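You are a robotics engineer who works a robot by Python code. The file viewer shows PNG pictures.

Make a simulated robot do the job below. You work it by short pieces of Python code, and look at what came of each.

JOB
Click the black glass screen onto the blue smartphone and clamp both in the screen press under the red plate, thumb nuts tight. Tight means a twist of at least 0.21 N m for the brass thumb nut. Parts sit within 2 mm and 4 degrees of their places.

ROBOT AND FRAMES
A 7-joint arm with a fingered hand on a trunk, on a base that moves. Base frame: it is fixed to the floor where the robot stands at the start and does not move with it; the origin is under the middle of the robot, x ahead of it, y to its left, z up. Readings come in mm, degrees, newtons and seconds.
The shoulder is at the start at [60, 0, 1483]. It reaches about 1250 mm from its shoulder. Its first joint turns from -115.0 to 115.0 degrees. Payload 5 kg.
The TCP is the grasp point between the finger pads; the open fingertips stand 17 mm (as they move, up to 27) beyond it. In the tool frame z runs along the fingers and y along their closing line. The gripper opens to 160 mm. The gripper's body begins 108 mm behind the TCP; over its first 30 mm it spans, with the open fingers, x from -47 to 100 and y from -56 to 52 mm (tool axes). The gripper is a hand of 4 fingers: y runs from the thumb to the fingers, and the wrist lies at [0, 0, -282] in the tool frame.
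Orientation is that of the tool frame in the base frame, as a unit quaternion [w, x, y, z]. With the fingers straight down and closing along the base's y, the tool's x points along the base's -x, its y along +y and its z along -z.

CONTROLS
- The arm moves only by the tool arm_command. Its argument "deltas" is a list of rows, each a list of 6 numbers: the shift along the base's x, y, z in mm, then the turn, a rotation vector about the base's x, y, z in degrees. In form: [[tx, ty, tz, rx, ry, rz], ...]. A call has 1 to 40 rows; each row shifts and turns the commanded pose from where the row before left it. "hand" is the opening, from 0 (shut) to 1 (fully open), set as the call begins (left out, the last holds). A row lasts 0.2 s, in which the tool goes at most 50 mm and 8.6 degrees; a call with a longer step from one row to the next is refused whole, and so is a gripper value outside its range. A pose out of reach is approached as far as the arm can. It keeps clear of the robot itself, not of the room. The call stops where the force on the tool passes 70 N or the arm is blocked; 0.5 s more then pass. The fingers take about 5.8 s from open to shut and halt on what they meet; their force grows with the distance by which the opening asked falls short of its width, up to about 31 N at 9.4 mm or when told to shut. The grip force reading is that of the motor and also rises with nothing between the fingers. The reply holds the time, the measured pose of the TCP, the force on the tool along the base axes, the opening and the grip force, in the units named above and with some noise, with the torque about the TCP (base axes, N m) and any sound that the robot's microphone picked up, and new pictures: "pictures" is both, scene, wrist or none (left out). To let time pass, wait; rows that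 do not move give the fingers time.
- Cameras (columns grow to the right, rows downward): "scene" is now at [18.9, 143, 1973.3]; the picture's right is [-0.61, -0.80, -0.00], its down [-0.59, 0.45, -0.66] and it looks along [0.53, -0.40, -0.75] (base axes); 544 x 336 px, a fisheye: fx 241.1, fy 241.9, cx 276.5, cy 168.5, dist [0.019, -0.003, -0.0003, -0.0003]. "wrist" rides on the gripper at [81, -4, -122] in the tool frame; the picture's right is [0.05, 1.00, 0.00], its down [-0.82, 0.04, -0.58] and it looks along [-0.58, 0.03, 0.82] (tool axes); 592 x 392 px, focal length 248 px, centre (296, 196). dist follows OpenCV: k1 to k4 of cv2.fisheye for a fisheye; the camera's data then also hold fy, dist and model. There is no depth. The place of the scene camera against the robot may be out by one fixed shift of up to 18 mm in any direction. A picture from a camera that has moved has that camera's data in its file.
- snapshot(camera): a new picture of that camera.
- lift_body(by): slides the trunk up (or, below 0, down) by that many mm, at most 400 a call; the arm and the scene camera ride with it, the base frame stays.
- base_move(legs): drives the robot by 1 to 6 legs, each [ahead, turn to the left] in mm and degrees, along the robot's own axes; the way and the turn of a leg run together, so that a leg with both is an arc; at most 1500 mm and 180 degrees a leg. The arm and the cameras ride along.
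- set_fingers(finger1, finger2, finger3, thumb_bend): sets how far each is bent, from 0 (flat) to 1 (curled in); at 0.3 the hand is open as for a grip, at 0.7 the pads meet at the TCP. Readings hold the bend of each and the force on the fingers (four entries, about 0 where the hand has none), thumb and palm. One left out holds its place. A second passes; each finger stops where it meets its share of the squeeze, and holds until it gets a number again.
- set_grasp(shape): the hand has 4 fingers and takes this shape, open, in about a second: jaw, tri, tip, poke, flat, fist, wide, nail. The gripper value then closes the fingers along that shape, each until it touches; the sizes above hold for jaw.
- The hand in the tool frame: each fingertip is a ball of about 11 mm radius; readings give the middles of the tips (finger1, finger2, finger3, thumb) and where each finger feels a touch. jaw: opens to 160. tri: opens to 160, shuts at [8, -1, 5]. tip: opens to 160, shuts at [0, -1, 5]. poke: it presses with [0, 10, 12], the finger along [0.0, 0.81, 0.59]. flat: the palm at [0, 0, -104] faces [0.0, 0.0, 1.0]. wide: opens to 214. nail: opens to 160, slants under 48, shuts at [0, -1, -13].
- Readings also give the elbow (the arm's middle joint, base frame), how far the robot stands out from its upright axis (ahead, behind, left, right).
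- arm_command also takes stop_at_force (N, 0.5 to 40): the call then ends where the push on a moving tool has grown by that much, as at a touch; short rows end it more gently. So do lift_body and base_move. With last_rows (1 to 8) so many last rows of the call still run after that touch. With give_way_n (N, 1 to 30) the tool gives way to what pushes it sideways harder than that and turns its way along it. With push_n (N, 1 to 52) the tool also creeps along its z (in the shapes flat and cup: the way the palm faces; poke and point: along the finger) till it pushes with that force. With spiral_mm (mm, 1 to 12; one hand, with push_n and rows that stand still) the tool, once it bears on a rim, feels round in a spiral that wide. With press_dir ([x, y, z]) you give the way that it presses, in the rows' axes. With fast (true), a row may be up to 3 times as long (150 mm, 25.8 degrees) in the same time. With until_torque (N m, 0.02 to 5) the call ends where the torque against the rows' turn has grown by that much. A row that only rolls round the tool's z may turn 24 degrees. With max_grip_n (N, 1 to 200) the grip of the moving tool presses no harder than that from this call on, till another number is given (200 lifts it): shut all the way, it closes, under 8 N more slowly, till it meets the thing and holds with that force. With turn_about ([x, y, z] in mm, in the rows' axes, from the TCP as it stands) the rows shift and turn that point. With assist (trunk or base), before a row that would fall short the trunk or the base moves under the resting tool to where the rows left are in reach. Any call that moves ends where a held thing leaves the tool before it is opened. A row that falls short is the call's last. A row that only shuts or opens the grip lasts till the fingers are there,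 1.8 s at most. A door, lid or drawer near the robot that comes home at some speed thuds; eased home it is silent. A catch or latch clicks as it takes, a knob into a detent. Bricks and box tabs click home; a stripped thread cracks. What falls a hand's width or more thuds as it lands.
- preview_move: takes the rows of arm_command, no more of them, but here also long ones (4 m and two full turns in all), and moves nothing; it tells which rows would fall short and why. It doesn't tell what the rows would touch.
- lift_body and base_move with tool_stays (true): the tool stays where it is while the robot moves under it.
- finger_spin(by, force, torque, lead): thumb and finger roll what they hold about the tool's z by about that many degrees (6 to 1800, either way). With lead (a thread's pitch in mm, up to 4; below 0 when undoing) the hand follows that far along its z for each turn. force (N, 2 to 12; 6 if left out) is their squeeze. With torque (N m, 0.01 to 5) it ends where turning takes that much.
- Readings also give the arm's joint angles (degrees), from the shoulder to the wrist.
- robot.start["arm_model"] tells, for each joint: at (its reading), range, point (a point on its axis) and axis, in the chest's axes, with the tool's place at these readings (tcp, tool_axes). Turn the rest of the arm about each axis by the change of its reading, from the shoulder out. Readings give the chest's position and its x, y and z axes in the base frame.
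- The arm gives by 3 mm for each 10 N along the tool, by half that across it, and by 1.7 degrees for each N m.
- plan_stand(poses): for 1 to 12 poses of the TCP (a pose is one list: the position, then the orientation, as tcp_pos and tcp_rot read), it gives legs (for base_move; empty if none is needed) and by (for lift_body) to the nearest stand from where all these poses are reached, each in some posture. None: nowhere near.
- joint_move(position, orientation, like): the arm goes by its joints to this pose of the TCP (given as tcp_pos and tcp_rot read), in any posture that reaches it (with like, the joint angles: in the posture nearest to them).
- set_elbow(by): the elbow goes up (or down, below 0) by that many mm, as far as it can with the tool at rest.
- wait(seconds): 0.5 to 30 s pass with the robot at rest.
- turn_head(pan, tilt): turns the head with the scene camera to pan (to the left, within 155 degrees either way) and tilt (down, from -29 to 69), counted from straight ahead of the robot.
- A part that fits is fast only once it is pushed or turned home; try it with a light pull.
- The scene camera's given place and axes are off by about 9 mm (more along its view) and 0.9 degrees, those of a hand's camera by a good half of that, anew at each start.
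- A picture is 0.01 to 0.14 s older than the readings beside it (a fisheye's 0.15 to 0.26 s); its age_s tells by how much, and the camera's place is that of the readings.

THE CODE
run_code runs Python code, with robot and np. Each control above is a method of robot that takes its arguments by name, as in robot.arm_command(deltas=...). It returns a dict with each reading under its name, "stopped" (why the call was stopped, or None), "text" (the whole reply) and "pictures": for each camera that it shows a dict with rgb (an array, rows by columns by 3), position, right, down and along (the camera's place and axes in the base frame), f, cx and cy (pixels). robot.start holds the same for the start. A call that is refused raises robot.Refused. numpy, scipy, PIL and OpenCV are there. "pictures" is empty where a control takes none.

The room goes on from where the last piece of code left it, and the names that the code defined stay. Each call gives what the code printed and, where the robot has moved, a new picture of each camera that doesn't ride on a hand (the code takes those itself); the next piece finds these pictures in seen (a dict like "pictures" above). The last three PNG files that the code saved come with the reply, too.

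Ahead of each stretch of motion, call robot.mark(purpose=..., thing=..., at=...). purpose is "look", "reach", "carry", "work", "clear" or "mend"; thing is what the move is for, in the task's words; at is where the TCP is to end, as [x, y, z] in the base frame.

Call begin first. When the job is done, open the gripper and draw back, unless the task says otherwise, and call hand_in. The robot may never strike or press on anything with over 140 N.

Request:
begin()

```text
The code runs in /workdir/runs/start0.
time: 0.0
tcp_pos: [366.5, -459.6, 1078.5]
tcp_rot: [0.0, 0.0, 1.0, -0.001]
ft_force: [-0.5, 0.5, -0.2]
ft_torque: [0.03, 0.02, 0.01]
gripper_width: 160.2
grip_force: 0.1
shape: jaw
bend: [0.3, 0.3, 0.3, 0.3]
finger forces: [0.0, 0.0, 0.1, 0.0, 0.0, 0.0]
fingertips: [[30.1, 90.7, 5.8], [-0.1, 90.1, 7.0], [-30.6, 90.2, 7.1], [0.2, -91.6, 3.3]]
joint angles: [64.7, 47.7, 9.9, 118.3, -27.4, 16.1, -121.5]
elbow: [236.4, -355.4, 1786.5]
trunk travel left (down, up): [-838.0, 152.0]
robot x, y, heading: [0.5, 0.3, -0.1]
stands out: [433.0, 310.0, 350.0, 568.0]
chest position: [0.4, 0.0, 1487.3]
chest axes: [[1.0, 0.0, 0.0], [0.0, 1.0, 0.0002], [0.0, -0.0002, 1.0]]
head pan, tilt: [-37.2, 48.4]
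at 0 s; pictures: scene
```

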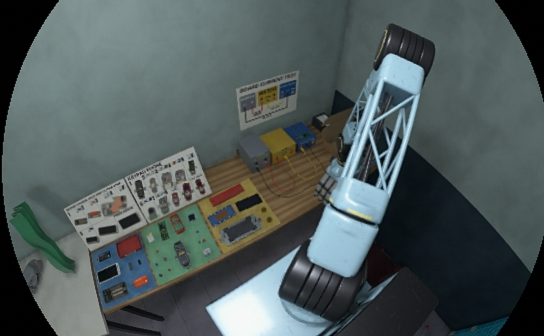

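```python
from PIL import Image
import cv2
print(robot.start.keys())
print(robot.start['arm_model'])
s=robot.snapshot(camera='scene')
p=s['pictures']['scene']
print({k:v for k,v in p.items() if k!='rgb'})
im=Image.fromarray(p['rgb'])
im.resize((1632,1008),Image.LANCZOS).save('s0.png')
im.crop((180,160,300,260)).resize((1200,1000),Image.BICUBIC).save('s0c.png')
w=robot.snapshot(camera='wrist')['pictures']['wrist']
print({k:v for k,v in w.items() if k!='rgb'})
Image.fromarray(w['rgb']).resize((1184,784),Image.LANCZOS).save('w0.png')
```

```text
dict_keys(['stopped', 'text', 'time', 'tcp_pos', 'tcp_rot', 'ft_force', 'ft_torque', 'gripper_width', 'grip_force', 'shape', 'bend', 'finger forces', 'fingertips', 'joint angles', 'elbow', 'trunk travel left (down, up)', 'robot x, y, heading', 'stands out', 'chest position', 'chest axes', 'head pan, tilt', 'pictures', 'arm_model'])
{'at': [64.67, 47.69, 9.94, 118.35, -27.38, 16.12, -121.5], 'range': [[-112.0, 112.0], [-18.0, 155.0], [-147.0, 147.0], [2.0, 147.0], [-164.0, 164.0], [-115.0, 115.0], [-172.0, 172.0]], 'point': [[59.9, 0.2, -103.9], [59.9, 0.2, -3.9], [107.3, -99.8, 96.9], [236.9, -356.1, 300.7], [292.8, -413.7, 169.7], [367.0, -459.2, -131.3], [367.0, -459.2, -201.3]], 'axis': [[0.0, -0.0002, -1.0], [0.9038, 0.4279, 0.0], [0.3164, -0.6683, 0.6733], [0.8406, 0.5265, 0.1275], [0.2367, -0.1452, -0.9607], [0.5224, 0.8527, -0.0002], [0.0, -0.0002, -1.0]], 'slides': [False, False, False, False, False, False, False], 'tcp': [367.0, -459.3, -413.0], 'tool_axes': [[-1.0, -0.0001, 0.0], [-0.0001, 1.0, -0.0002], [0.0, -0.0002, -1.0]]}
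{'position': array([  18.9,  143. , 1973.3]), 'right': array([-6.052e-01, -7.961e-01, -1.000e-04]), 'down': array([-0.5949,  0.4524, -0.6644]), 'along': array([ 0.5289, -0.402 , -0.7474]), 'f': 241.1, 'cx': 276.5, 'cy': 168.5, 'fy': 241.9, 'dist': array([ 0.019 , -0.003 , -0.0003, -0.0003]), 'model': 'fisheye', 'age_s': 0.23}
{'position': array([ 285.9, -464.1, 1200.4]), 'right': array([-5.150e-02,  9.987e-01, -6.000e-04]), 'down': array([0.8157, 0.0425, 0.5769]), 'along': array([ 0.5761,  0.0292, -0.8168]), 'f': 247.5, 'cx': 296.0, 'cy': 196.0, 'age_s': 0.05}
at 0 s; pictures: s0.png, s0c.png, w0.png
```

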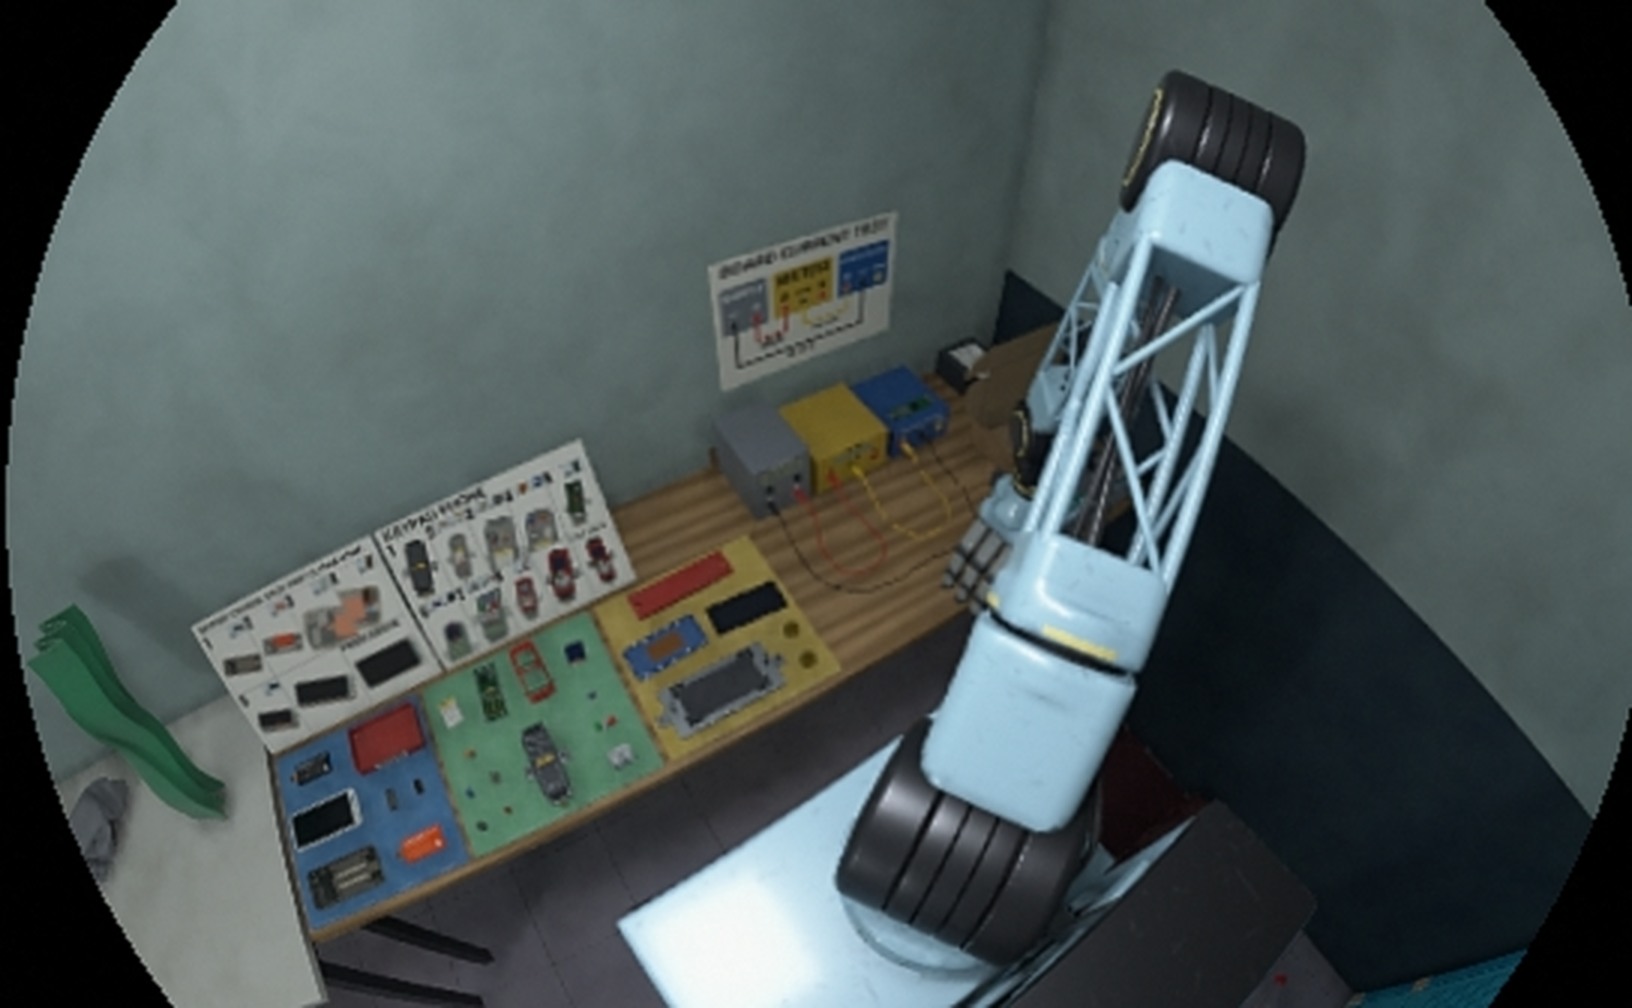

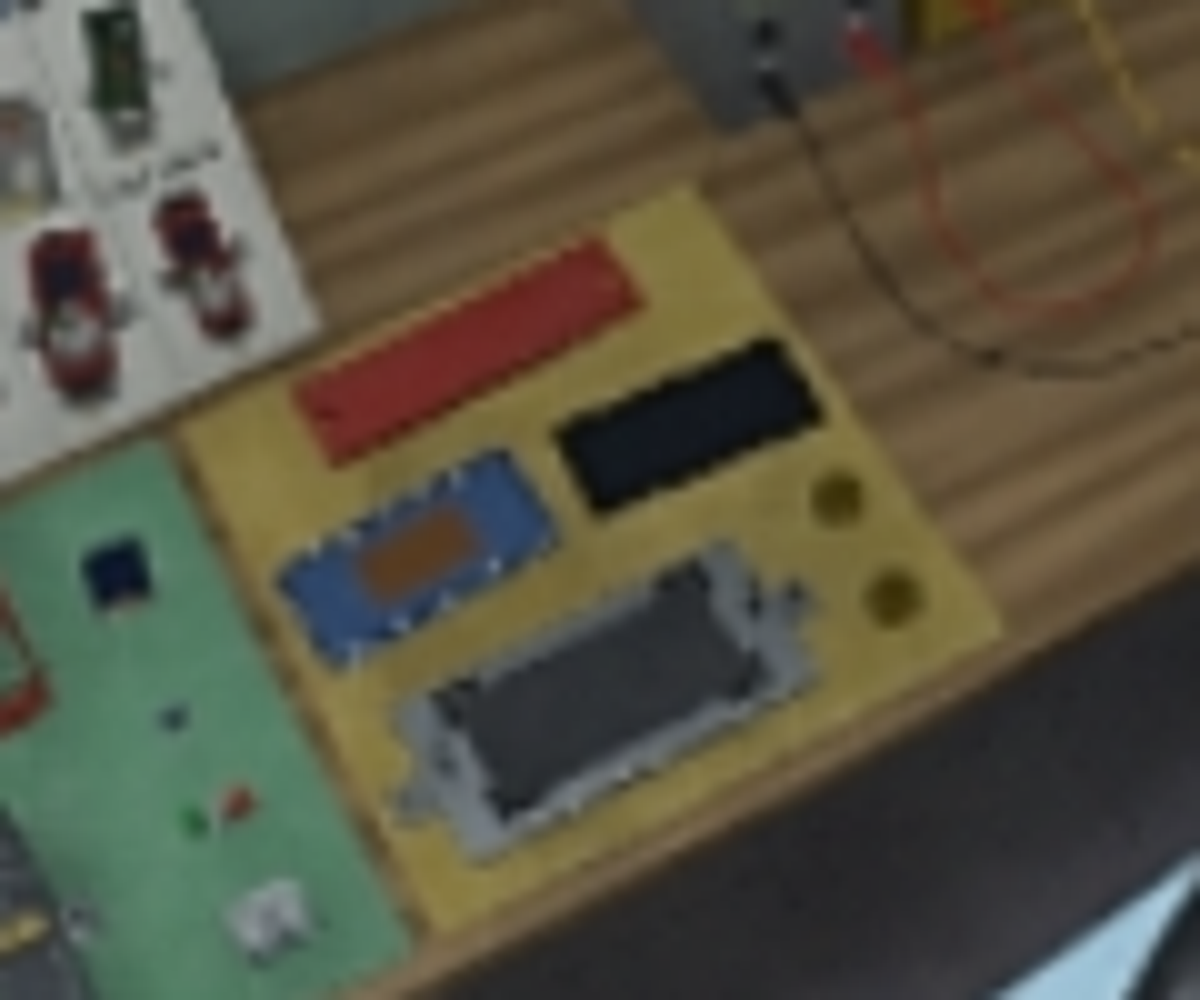

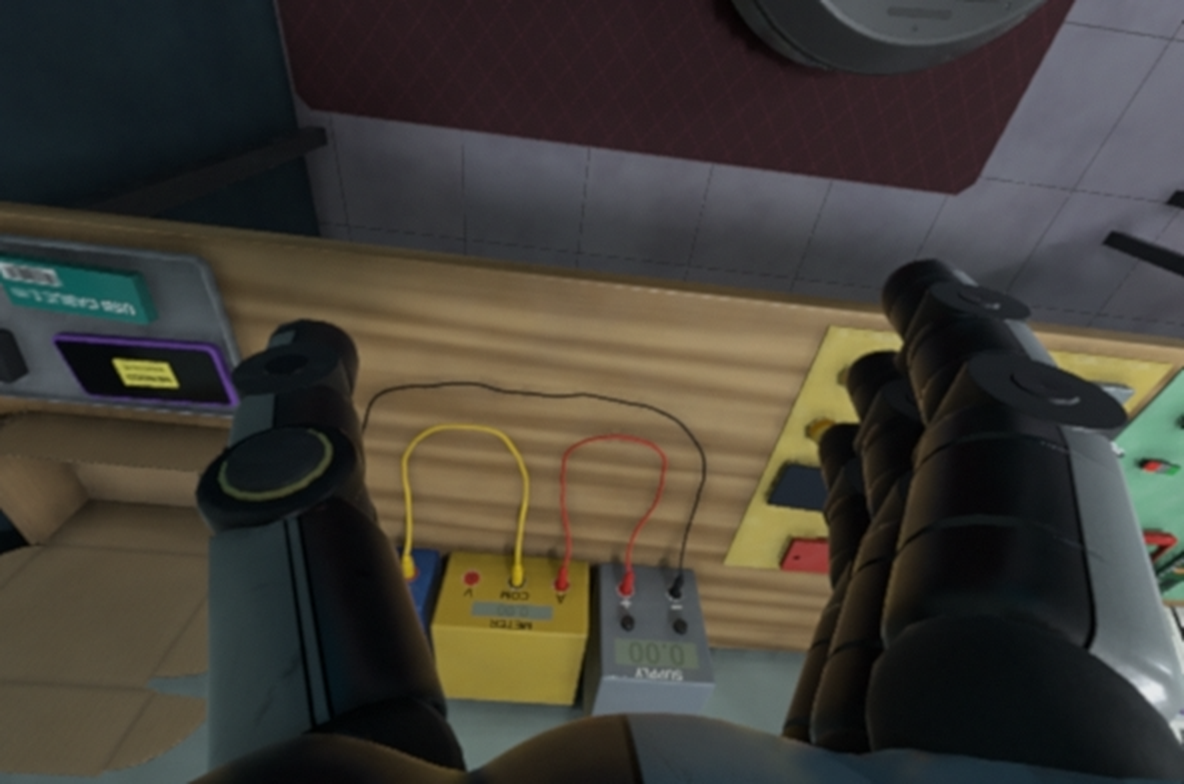

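```python
from scipy.spatial.transform import Rotation as R
np.set_printoptions(precision=2,suppress=True,linewidth=160)
def ray(p,u,v):
    if p.get('model')=='fisheye':
        K=np.array([[p['f'],0,p['cx']],[0,p['fy'],p['cy']],[0,0,1.]])
        x,y=cv2.fisheye.undistortPoints(np.array([[[u,v]]],float),K,np.array(p['dist'],float))[0,0]
    else:
        x=(u-p['cx'])/p['f'];y=(v-p['cy'])/p['f']
    d=x*np.array(p['right'])+y*np.array(p['down'])+np.array(p['along'])
    return np.array(p['position'],float),d/np.linalg.norm(d)
def onz(p,u,v,z):
    o,d=ray(p,u,v);return o+d*(z-o[2])/d[2]
def tri(obs):
    A=np.zeros((3,3));b=np.zeros(3);rs=[]
    for p,u,v in obs:
        o,d=ray(p,u,v);M=np.eye(3)-np.outer(d,d);A+=M;b+=M@o;rs.append((o,M))
    X=np.linalg.solve(A,b)
    return X,[round(float(np.linalg.norm(M@(X-o))),2) for o,M in rs]
def proj(p,X):
    X=np.atleast_2d(X)-np.array(p['position'])
    c=np.stack([X@np.array(p['right']),X@np.array(p['down']),X@np.array(p['along'])],1)
    if p.get('model')=='fisheye':
        r=np.hypot(c[:,0],c[:,1]);th=np.arctan2(r,c[:,2]);k=p['dist']
        td=th*(1+k[0]*th**2+k[1]*th**4+k[2]*th**6+k[3]*th**8)
        return np.stack([p['cx']+p['f']*td*c[:,0]/r,p['cy']+p['fy']*td*c[:,1]/r],1)
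    return np.stack([p['cx']+p['f']*c[:,0]/c[:,2],p['cy']+p['f']*c[:,1]/c[:,2]],1)
S0=p;W0=w
print(tri([(S0,249,178.5),(W0,362.5,282.5)]))
print(tri([(S0,280.3,223.3),(W0,415.5,163)]))
print(tri([(S0,263.6,209.8),(W0,410,215)]))
print(tri([(S0,240,183.5),(W0,391,284.5)]))
for z in (740,760):
  for n,(u,v) in dict(phone=(221.8,215.8),screen=(248.8,202.6),plate=(226.8,195),press=(240,229),nut1=(263.6,209.8),nut2=(269.3,219.7),m1=(249,178.5),m2=(280.3,223.3),m3=(223.8,253.3),m4=(197.8,202.5)).items():
    print(z,n,onz(S0,u,v,z))
```

```text
(array([ 845.27, -274.48,  820.68]), [24.3, 24.3])
(array([ 488.97, -249.53,  825.6 ]), [15.79, 15.79])
(array([ 608.39, -223.31,  825.68]), [19.64, 19.64])
(array([ 835.21, -206.02,  832.5 ]), [25.23, 25.23])
740 phone [789.46 -32.07 740.  ]
740 screen [ 772.35 -216.03  740.  ]
740 plate [ 904.01 -134.15  740.  ]
740 press [650.41 -74.39 740.  ]
740 nut1 [ 675.63 -258.97  740.  ]
740 nut2 [ 600.14 -245.98  740.  ]
740 m1 [ 931.63 -321.66  740.  ]
740 m2 [ 542.42 -282.4   740.  ]
740 m3 [575.28  80.54 740.  ]
740 m4 [964.47  47.99 740.  ]
760 phone [776.96 -29.23 760.  ]
760 screen [ 760.14 -210.21  760.  ]
760 plate [ 889.66 -129.66  760.  ]
760 press [640.17 -70.87 760.  ]
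760 nut1 [ 664.98 -252.45  760.  ]
760 nut2 [ 590.71 -239.67  760.  ]
760 m1 [ 916.83 -314.13  760.  ]
760 m2 [ 533.93 -275.5   760.  ]
760 m3 [566.26  81.55 760.  ]
760 m4 [949.13  49.53 760.  ]
at 0 s; pictures: none, as the robot has not moved
```

```python
def q2R(q): return R.from_quat([q[1],q[2],q[3],q[0]])
def R2q(r): q=r.as_quat(); return [q[3],q[0],q[1],q[2]]
RD=R.from_matrix(np.diag([-1,1,-1.]))
def down(yaw): return R.from_euler('z',yaw,degrees=True)*RD
last=robot.start
def rows_to(pos,rot=None,frm=None,step=40,astep=7,n=None):
    p0,r0=(np.array(last['tcp_pos'],float),q2R(last['tcp_rot'])) if frm is None else frm
    d=np.array(pos,float)-p0
    rv=np.zeros(3) if rot is None else (rot*r0.inv()).as_rotvec(degrees=True)
    if n is None: n=max(1,int(np.ceil(np.linalg.norm(d)/step)),int(np.ceil(np.linalg.norm(rv)/astep)))
    return [list(map(float,np.r_[d,rv]/n))]*n
def show(r):
    rot=q2R(r['tcp_rot']); e=(rot*RD.inv()).as_euler('xyz',degrees=True)
    print('t',r['time'],'stop:',r['stopped'],'pos',r['tcp_pos'],'eul',e,'F',r['ft_force'],'T',r['ft_torque'],'w',r['gripper_width'],'gf',r['grip_force'],'ff',r['finger forces'])
    ex={k:v for k,v in r.items() if k not in robot.start}
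    if ex: print('   extra',ex)
def cmd(rows,**k):
    global last
    last=robot.arm_command(deltas=rows,**k); show(last); return last
views=[]
def snap(name,n=6,scale=2):
    global last
    ps=[];rs=[]
    for i in range(n):
        r=robot.snapshot(camera='wrist');ps.append(r['pictures']['wrist']);rs.append(r)
    v=dict(ps[0]);v['rgb']=np.mean([q['rgb'].astype(float) for q in ps],0)
    for k in ('position','right','down','along'): v[k]=np.mean([q[k] for q in ps],0)
    v['name']=name; v['raw']=rs[-1]
    if 'tcp_pos' in rs[0]:
        v['tcp']=np.mean([r['tcp_pos'] for r in rs],0); v['rot']=R.concatenate([q2R(r['tcp_rot']) for r in rs]).mean()
        v['tips']=np.mean([r['fingertips'] for r in rs],0)
    views.append(v)
    Image.fromarray(v['rgb'].clip(0,255).astype(np.uint8)).resize((592*scale,392*scale),Image.LANCZOS).save(name+'.png')
    return v
V0=snap('v0')
print(V0['raw']['text'])
rows=rows_to([700,0,1010],down(-95))
print(len(rows),robot.preview_move(deltas=rows)['text'])
```

```text
taken
15 every row is in reach
fingertips at the last pose, as now bent (base frame): [[792.0, 22.0, 1001.0], [790.0, -8.0, 1001.0], [787.0, -38.0, 1001.0], [608.0, 8.0, 1003.0]]
at 0 s; pictures: scene, v0.png
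```

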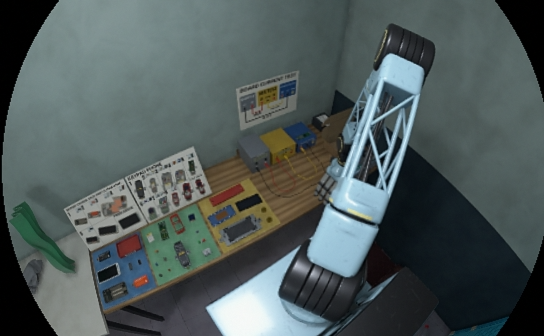

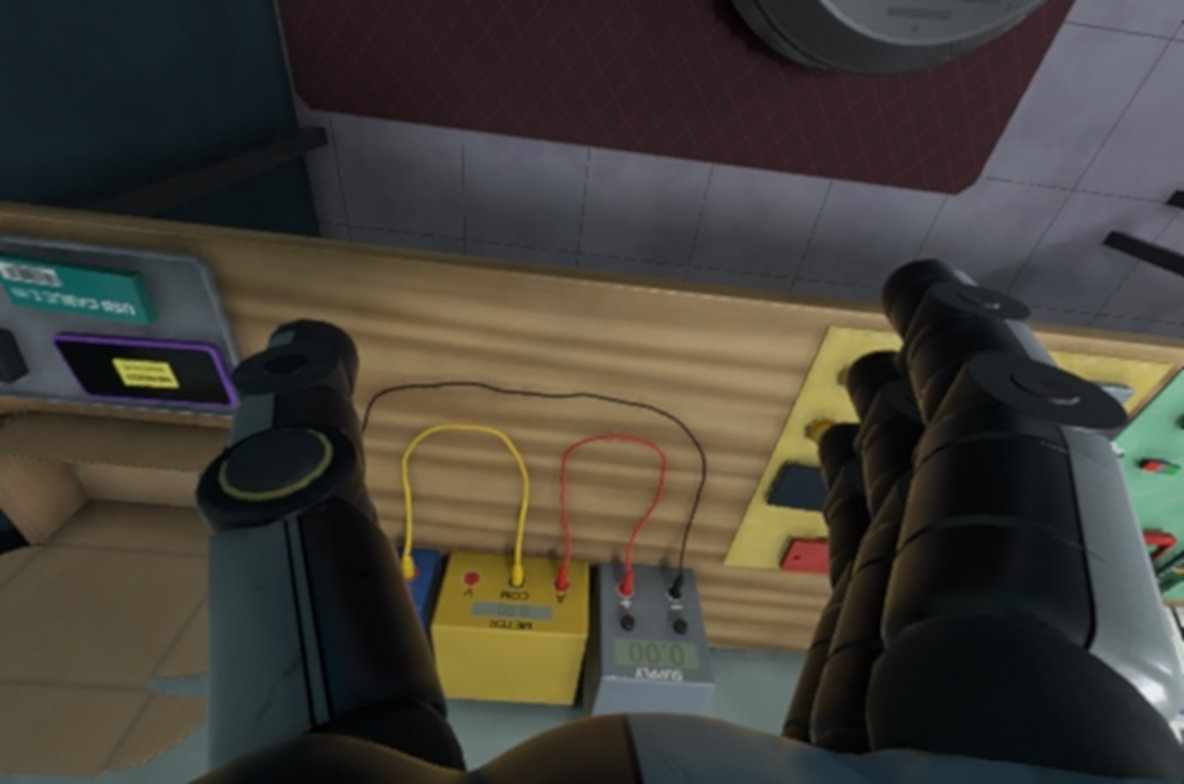

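```python
robot.mark(purpose='look',thing='blue smartphone, black glass screen and screen press',at=[700,0,1010])
cmd(rows[:11])
V1=snap('v1')
cmd(rows[11:])
V2=snap('v2')
print(last['text'])
print(V2['raw'].keys())
```

```text
t 3.6 stop: None pos [610.8, -126.2, 1027.1] eul [  0.     0.   -69.64] F [-0.1, 0.5, 0.1] T [0.03, -0.01, 0.03] w 160.2 gf 0.1 ff [0.1, 0.0, 0.0, 0.0, 0.0, 0.1]
   extra {"joints allow a turn about the tool's z of": [270.0, -200.0]}
t 5.0 stop: None pos [699.8, -2.1, 1005.8] eul [  0.25  -0.07 -95.11] F [-0.5, -0.6, -0.2] T [0.04, -0.02, -0.01] w 160.2 gf 0.1 ff [0.0, 0.0, 0.0, 0.1, 0.0, 0.0]
   extra {"joints allow a turn about the tool's z of": [220.0, -230.0]}
time: 5.0
tcp_pos: [699.8, -2.1, 1005.8]
tcp_rot: [0.002, 0.738, 0.675, 0.001]
ft_force: [-0.5, -0.6, -0.2]
ft_torque: [0.04, -0.02, -0.01]
gripper_width: 160.2
grip_force: 0.1
shape: jaw
bend: [0.3, 0.3, 0.3, 0.3]
finger forces: [0.0, 0.0, 0.0, 0.1, 0.0, 0.0]
fingertips: [[29.8, 89.8, 5.4], [-0.6, 90.1, 6.0], [-30.8, 90.1, 6.6], [0.2, -91.6, 3.3]]
joint angles: [-10.6, 59.8, -13.7, 102.4, 33.2, 21.6, -22.6]
elbow: [508.2, 75.0, 1696.3]
joints allow a turn about the tool's z of: [220.0, -230.0]
trunk travel left (down, up): [-838.0, 152.0]
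robot x, y, heading: [0.5, 0.3, -0.1]
stands out: [806.0, 310.0, 350.0, 350.0]
chest position: [0.2, -0.2, 1487.0]
chest axes: [[1.0, -0.0002, 0.0001], [0.0002, 1.0, 0.0003], [-0.0001, -0.0003, 1.0]]
head pan, tilt: [-37.3, 48.4]
dict_keys(['stopped', 'text', 'taken', 'pictures'])
at 5 s; pictures: scene, v1.png, v2.png
```

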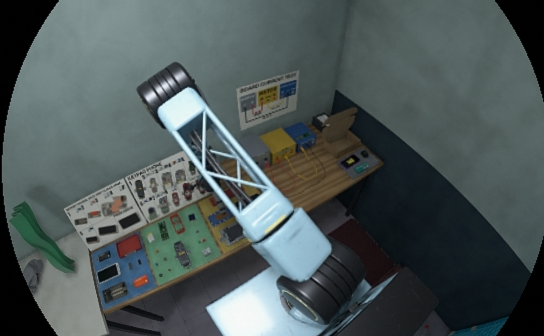

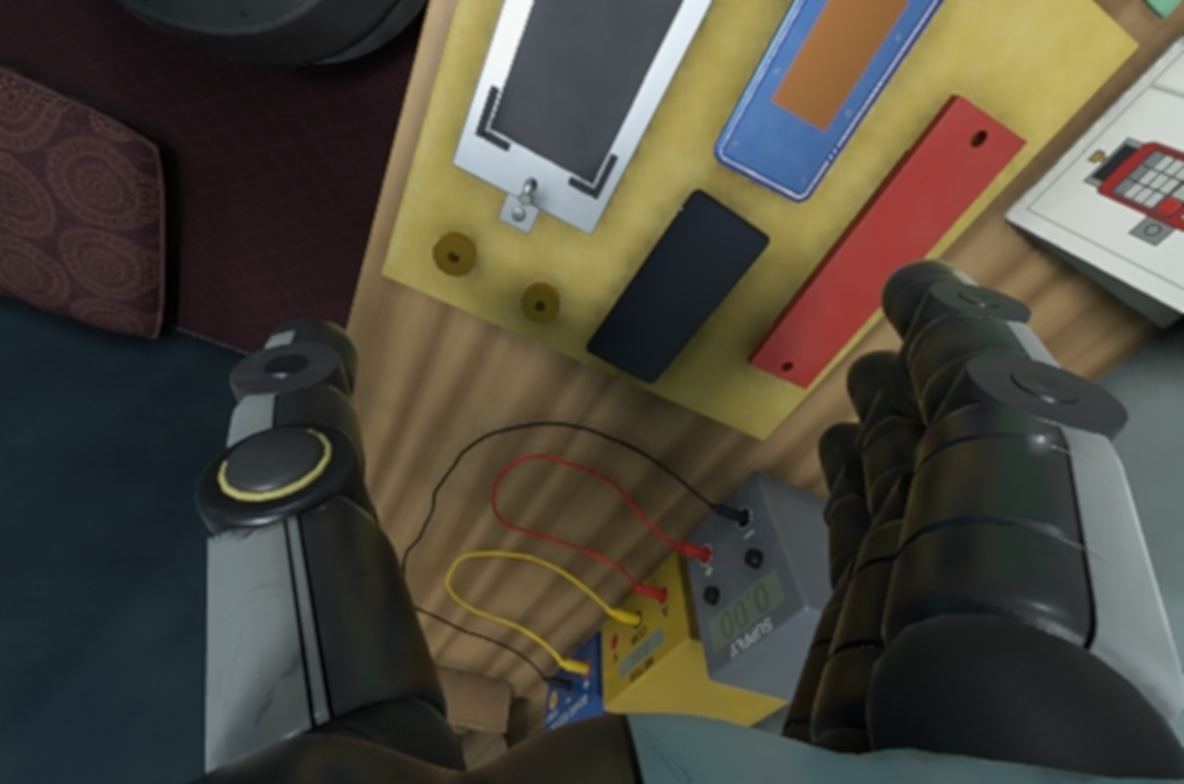

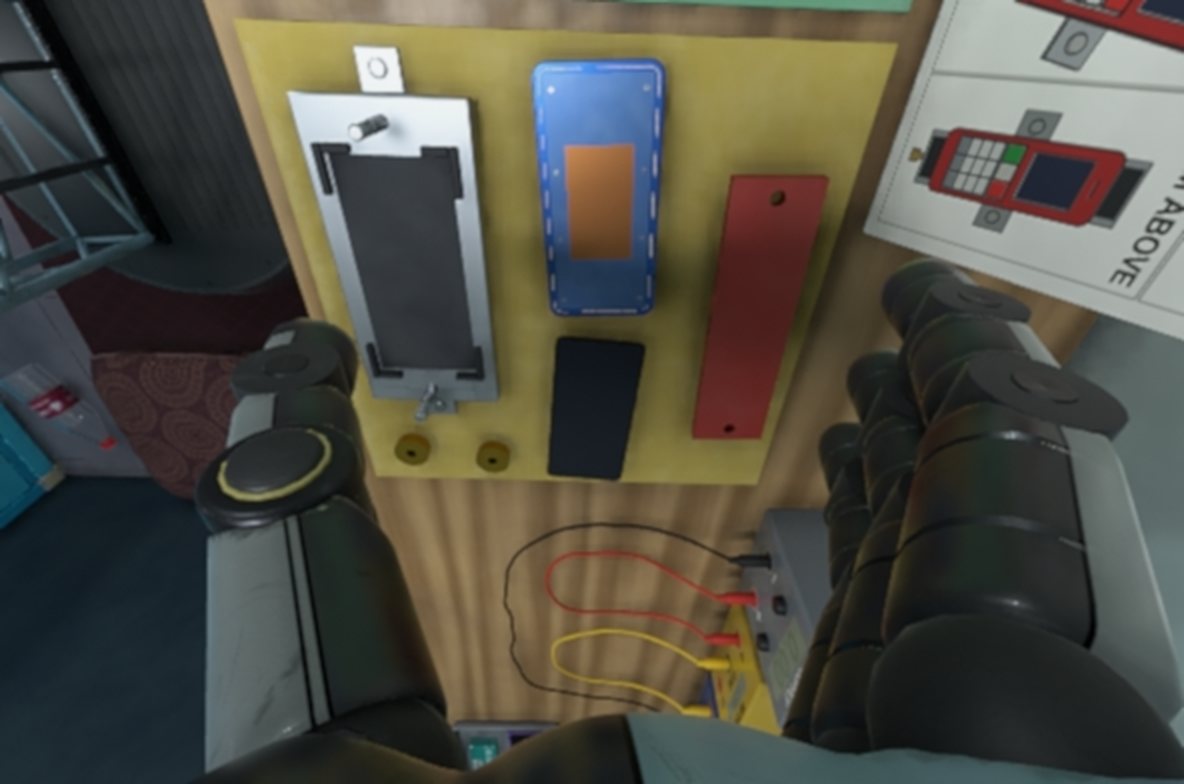

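```python
V2=snap('v2',n=20)
from PIL import ImageDraw
def crop(v,box,name,sc=8,gamma=1.0,pts=None,grid=10,lines=None,ret=False):
    x0,y0,x1,y1=box
    a=(np.clip(v['rgb']/255.,0,1)**gamma*255).astype(np.float32)
    # output pixel (i,j) centre <-> source coord (pixel centres at integer)
    M=np.array([[1/sc,0,x0],[0,1/sc,y0]])
    o=cv2.warpAffine(a,M,(int((x1-x0)*sc),int((y1-y0)*sc)),flags=cv2.INTER_CUBIC|cv2.WARP_INVERSE_MAP)
    im=Image.fromarray(o.clip(0,255).astype(np.uint8));d=ImageDraw.Draw(im)
    if grid:
        for x in range(int(np.ceil(x0/grid))*grid,int(x1),grid): d.line([((x-x0)*sc,0),((x-x0)*sc,8)],fill='white');d.text(((x-x0)*sc+2,8),str(x),fill='white')
        for y in range(int(np.ceil(y0/grid))*grid,int(y1),grid): d.line([(0,(y-y0)*sc),(8,(y-y0)*sc)],fill='white');d.text((10,(y-y0)*sc-4),str(y),fill='white')
    if pts is not None:
        for u,w_ in pts:
            X=(u-x0)*sc;Y=(w_-y0)*sc;d.ellipse([X-1.5,Y-1.5,X+1.5,Y+1.5],fill=(0,255,0))
    if lines is not None:
        for L in lines: d.line([((u-x0)*sc,(w_-y0)*sc) for u,w_ in L],fill=(0,255,0))
    if ret: return im
    im.save(name+'.png')
crop(V2,(250,20,350,170),'c1',sc=8,gamma=0.8)
crop(V2,(135,15,265,115),'c2',sc=10,gamma=0.7)
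crop(V2,(175,155,335,250),'c3',sc=9,gamma=0.6)
for v in (V0,V1,V2): print(v['position'],v['right'],v['down'],v['along'],v['f'])
```

```text
[ 285.9 -464.1 1200.4] [-0.05  1.   -0.  ] [0.82 0.04 0.58] [ 0.58  0.03 -0.82] 247.5
[ 578.   -50.1 1150.4] [0.92 0.4  0.  ] [ 0.32 -0.75  0.58] [ 0.23 -0.53 -0.81] 247.5
[ 702.8   79.6 1127.7] [ 1.   -0.04  0.  ] [-0.03 -0.81  0.58] [-0.02 -0.58 -0.81] 247.5
at 5 s; pictures: c1.png, c2.png, c3.png
```

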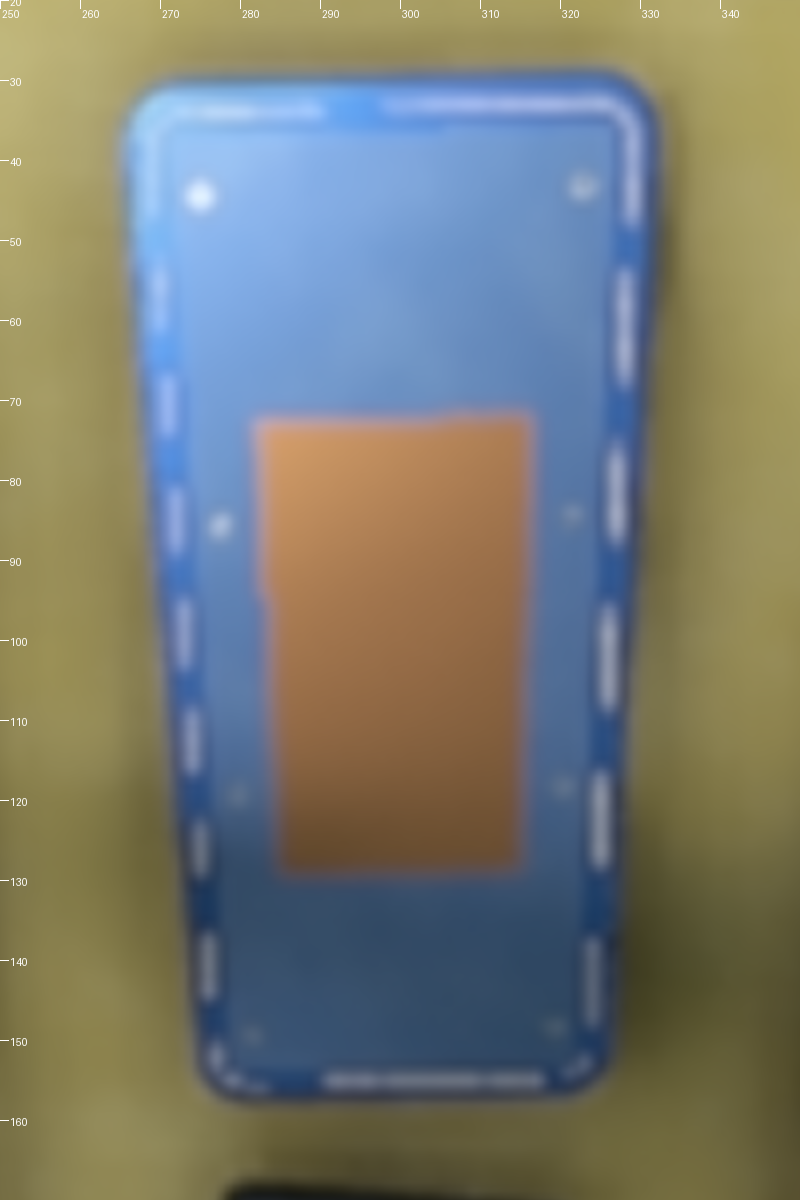

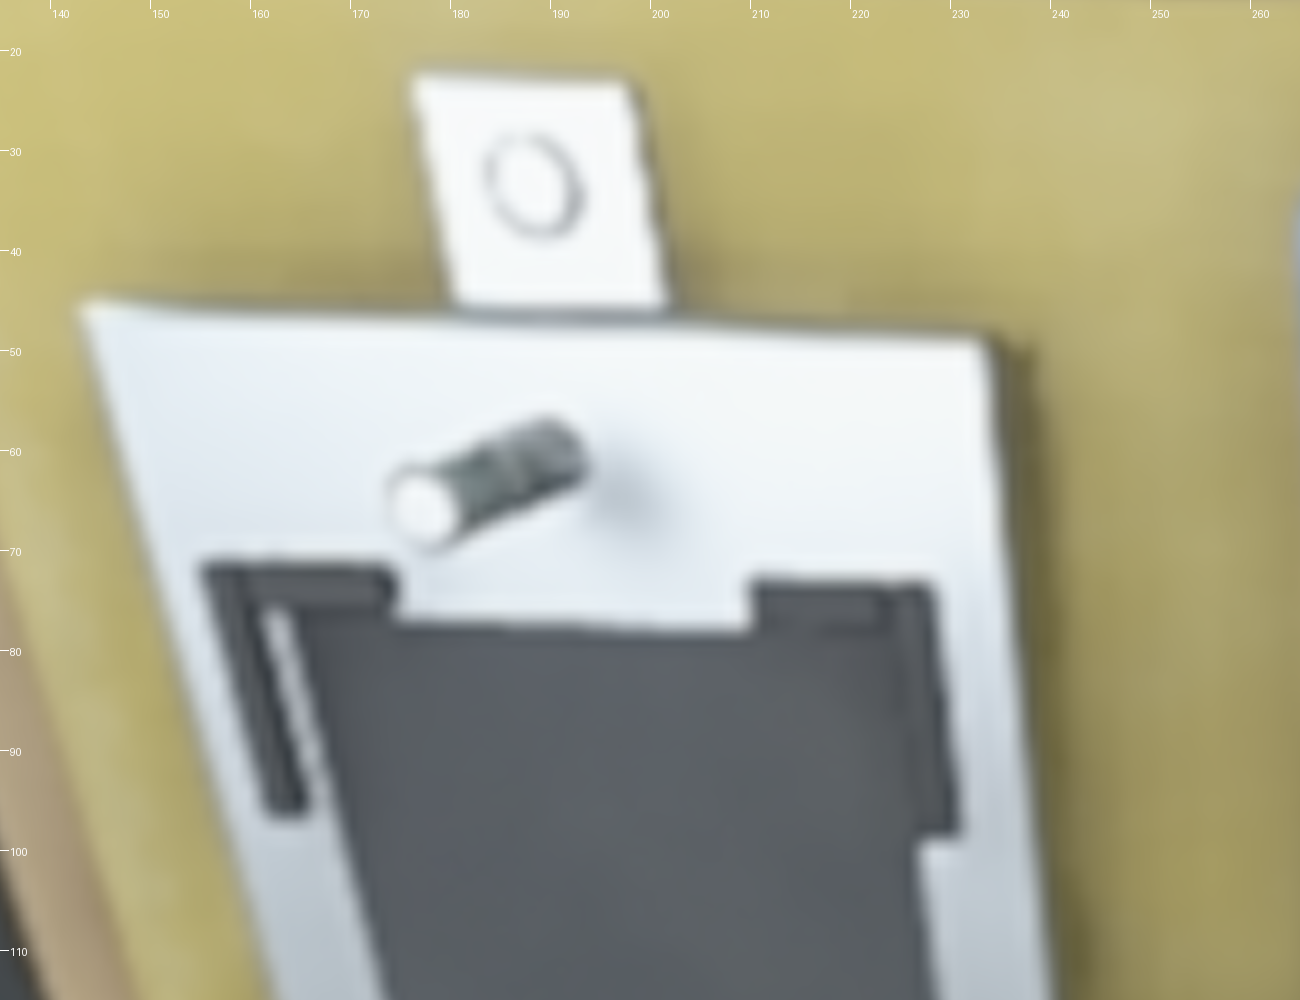

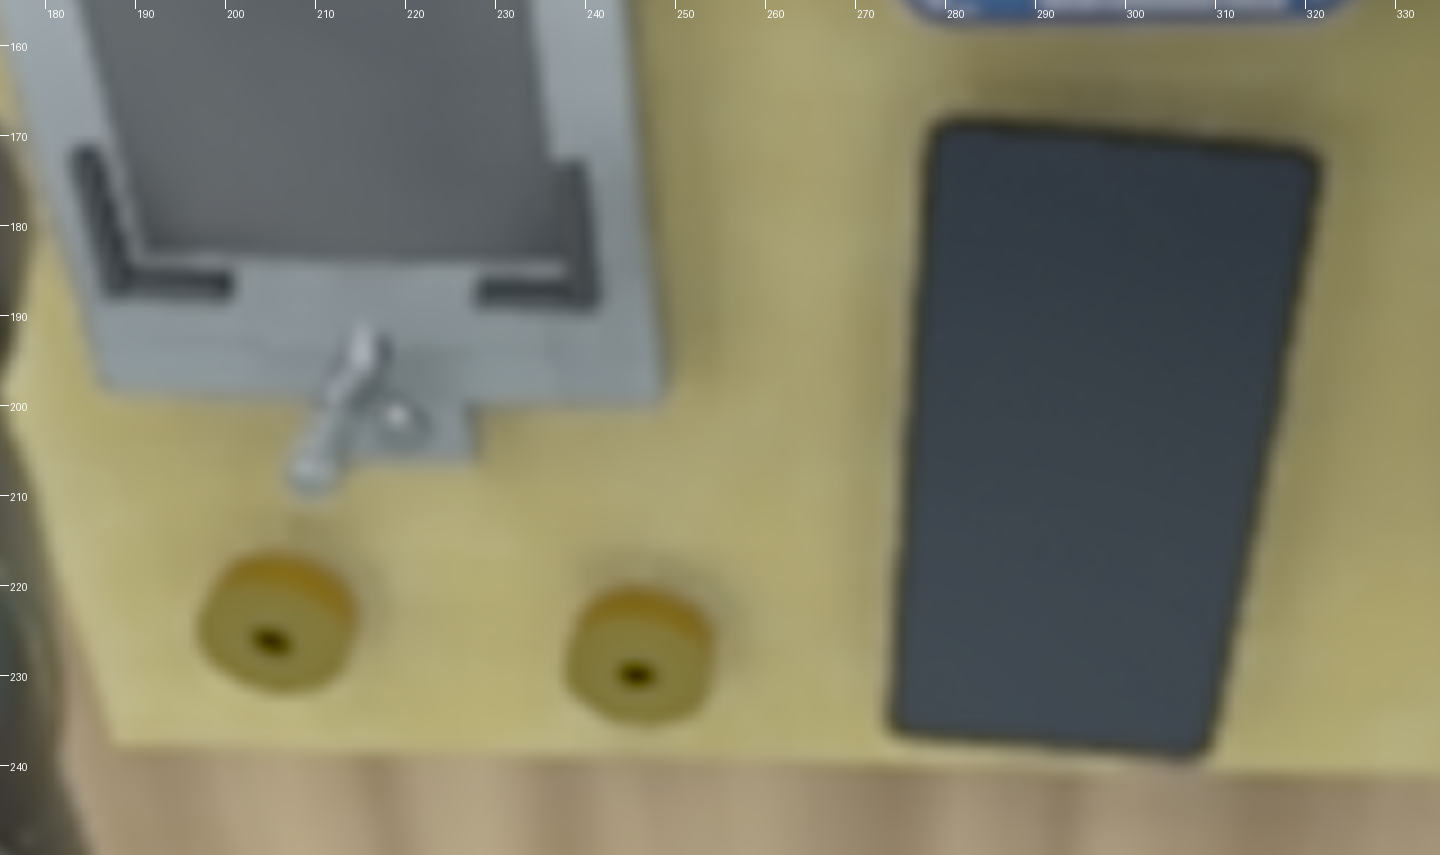

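```python
crop(V1,(180,30,320,175),'c1',sc=8,gamma=0.7)
crop(V1,(285,40,435,225),'c2',sc=7,gamma=0.7)
crop(V1,(365,10,575,225),'c3',sc=6,gamma=0.7)
```

```text
at 5 s; pictures: c1.png, c2.png, c3.png
```

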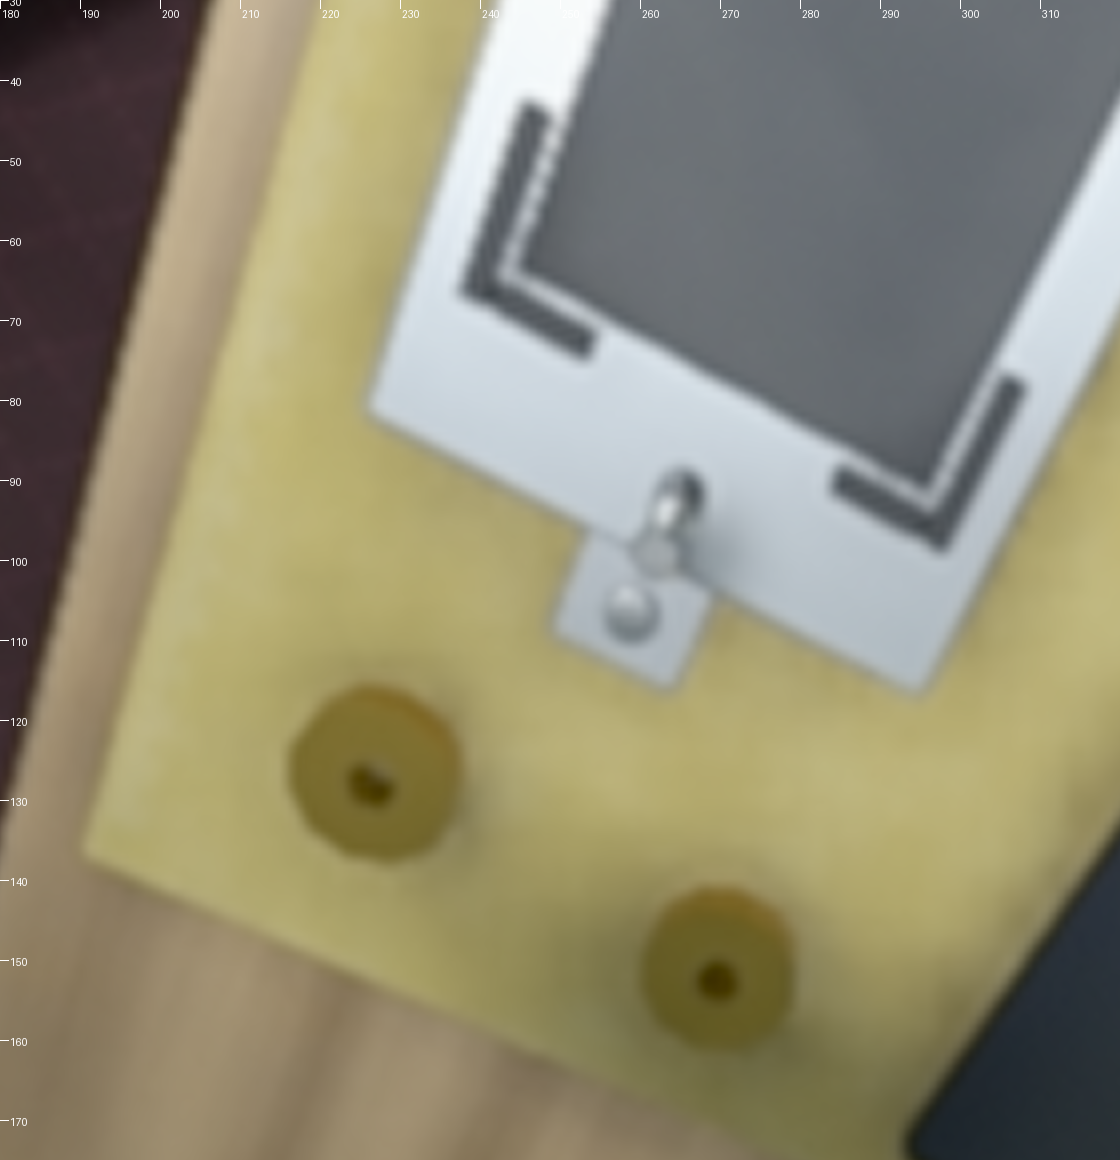

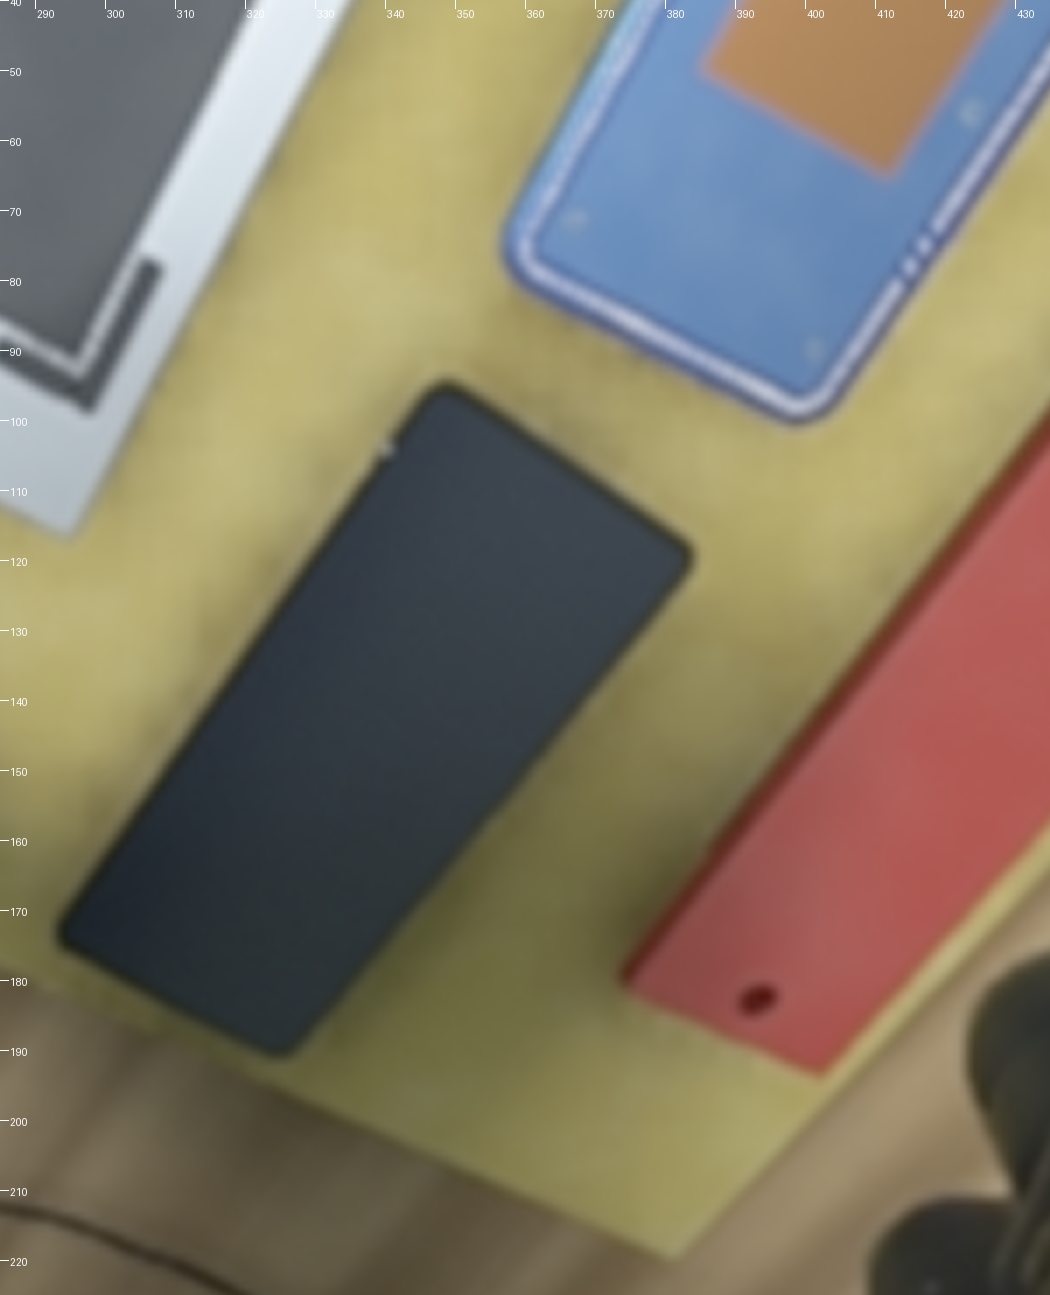

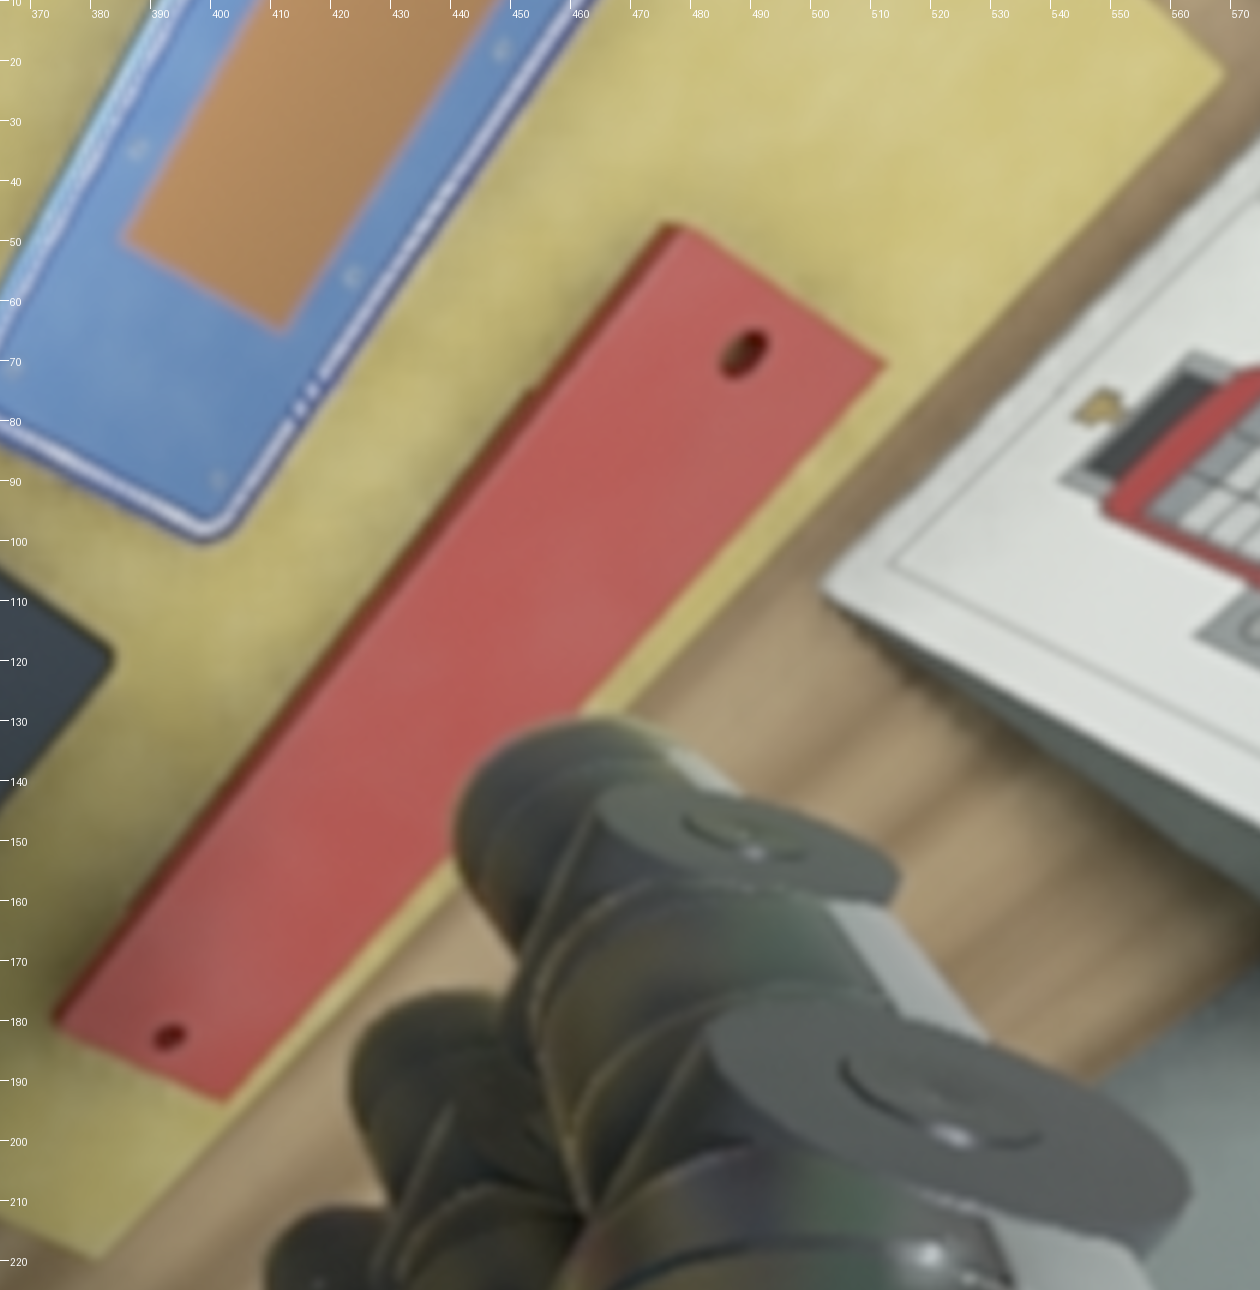

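```python
crop(V2,(335,10,455,250),'c1',sc=6,gamma=0.7)
crop(V0,(350,150,450,300),'c2',sc=8,gamma=0.7)
crop(V2,(100,0,160,50),'c3',sc=10,gamma=0.7)
```

```text
at 5 s; pictures: c1.png, c2.png, c3.png
```

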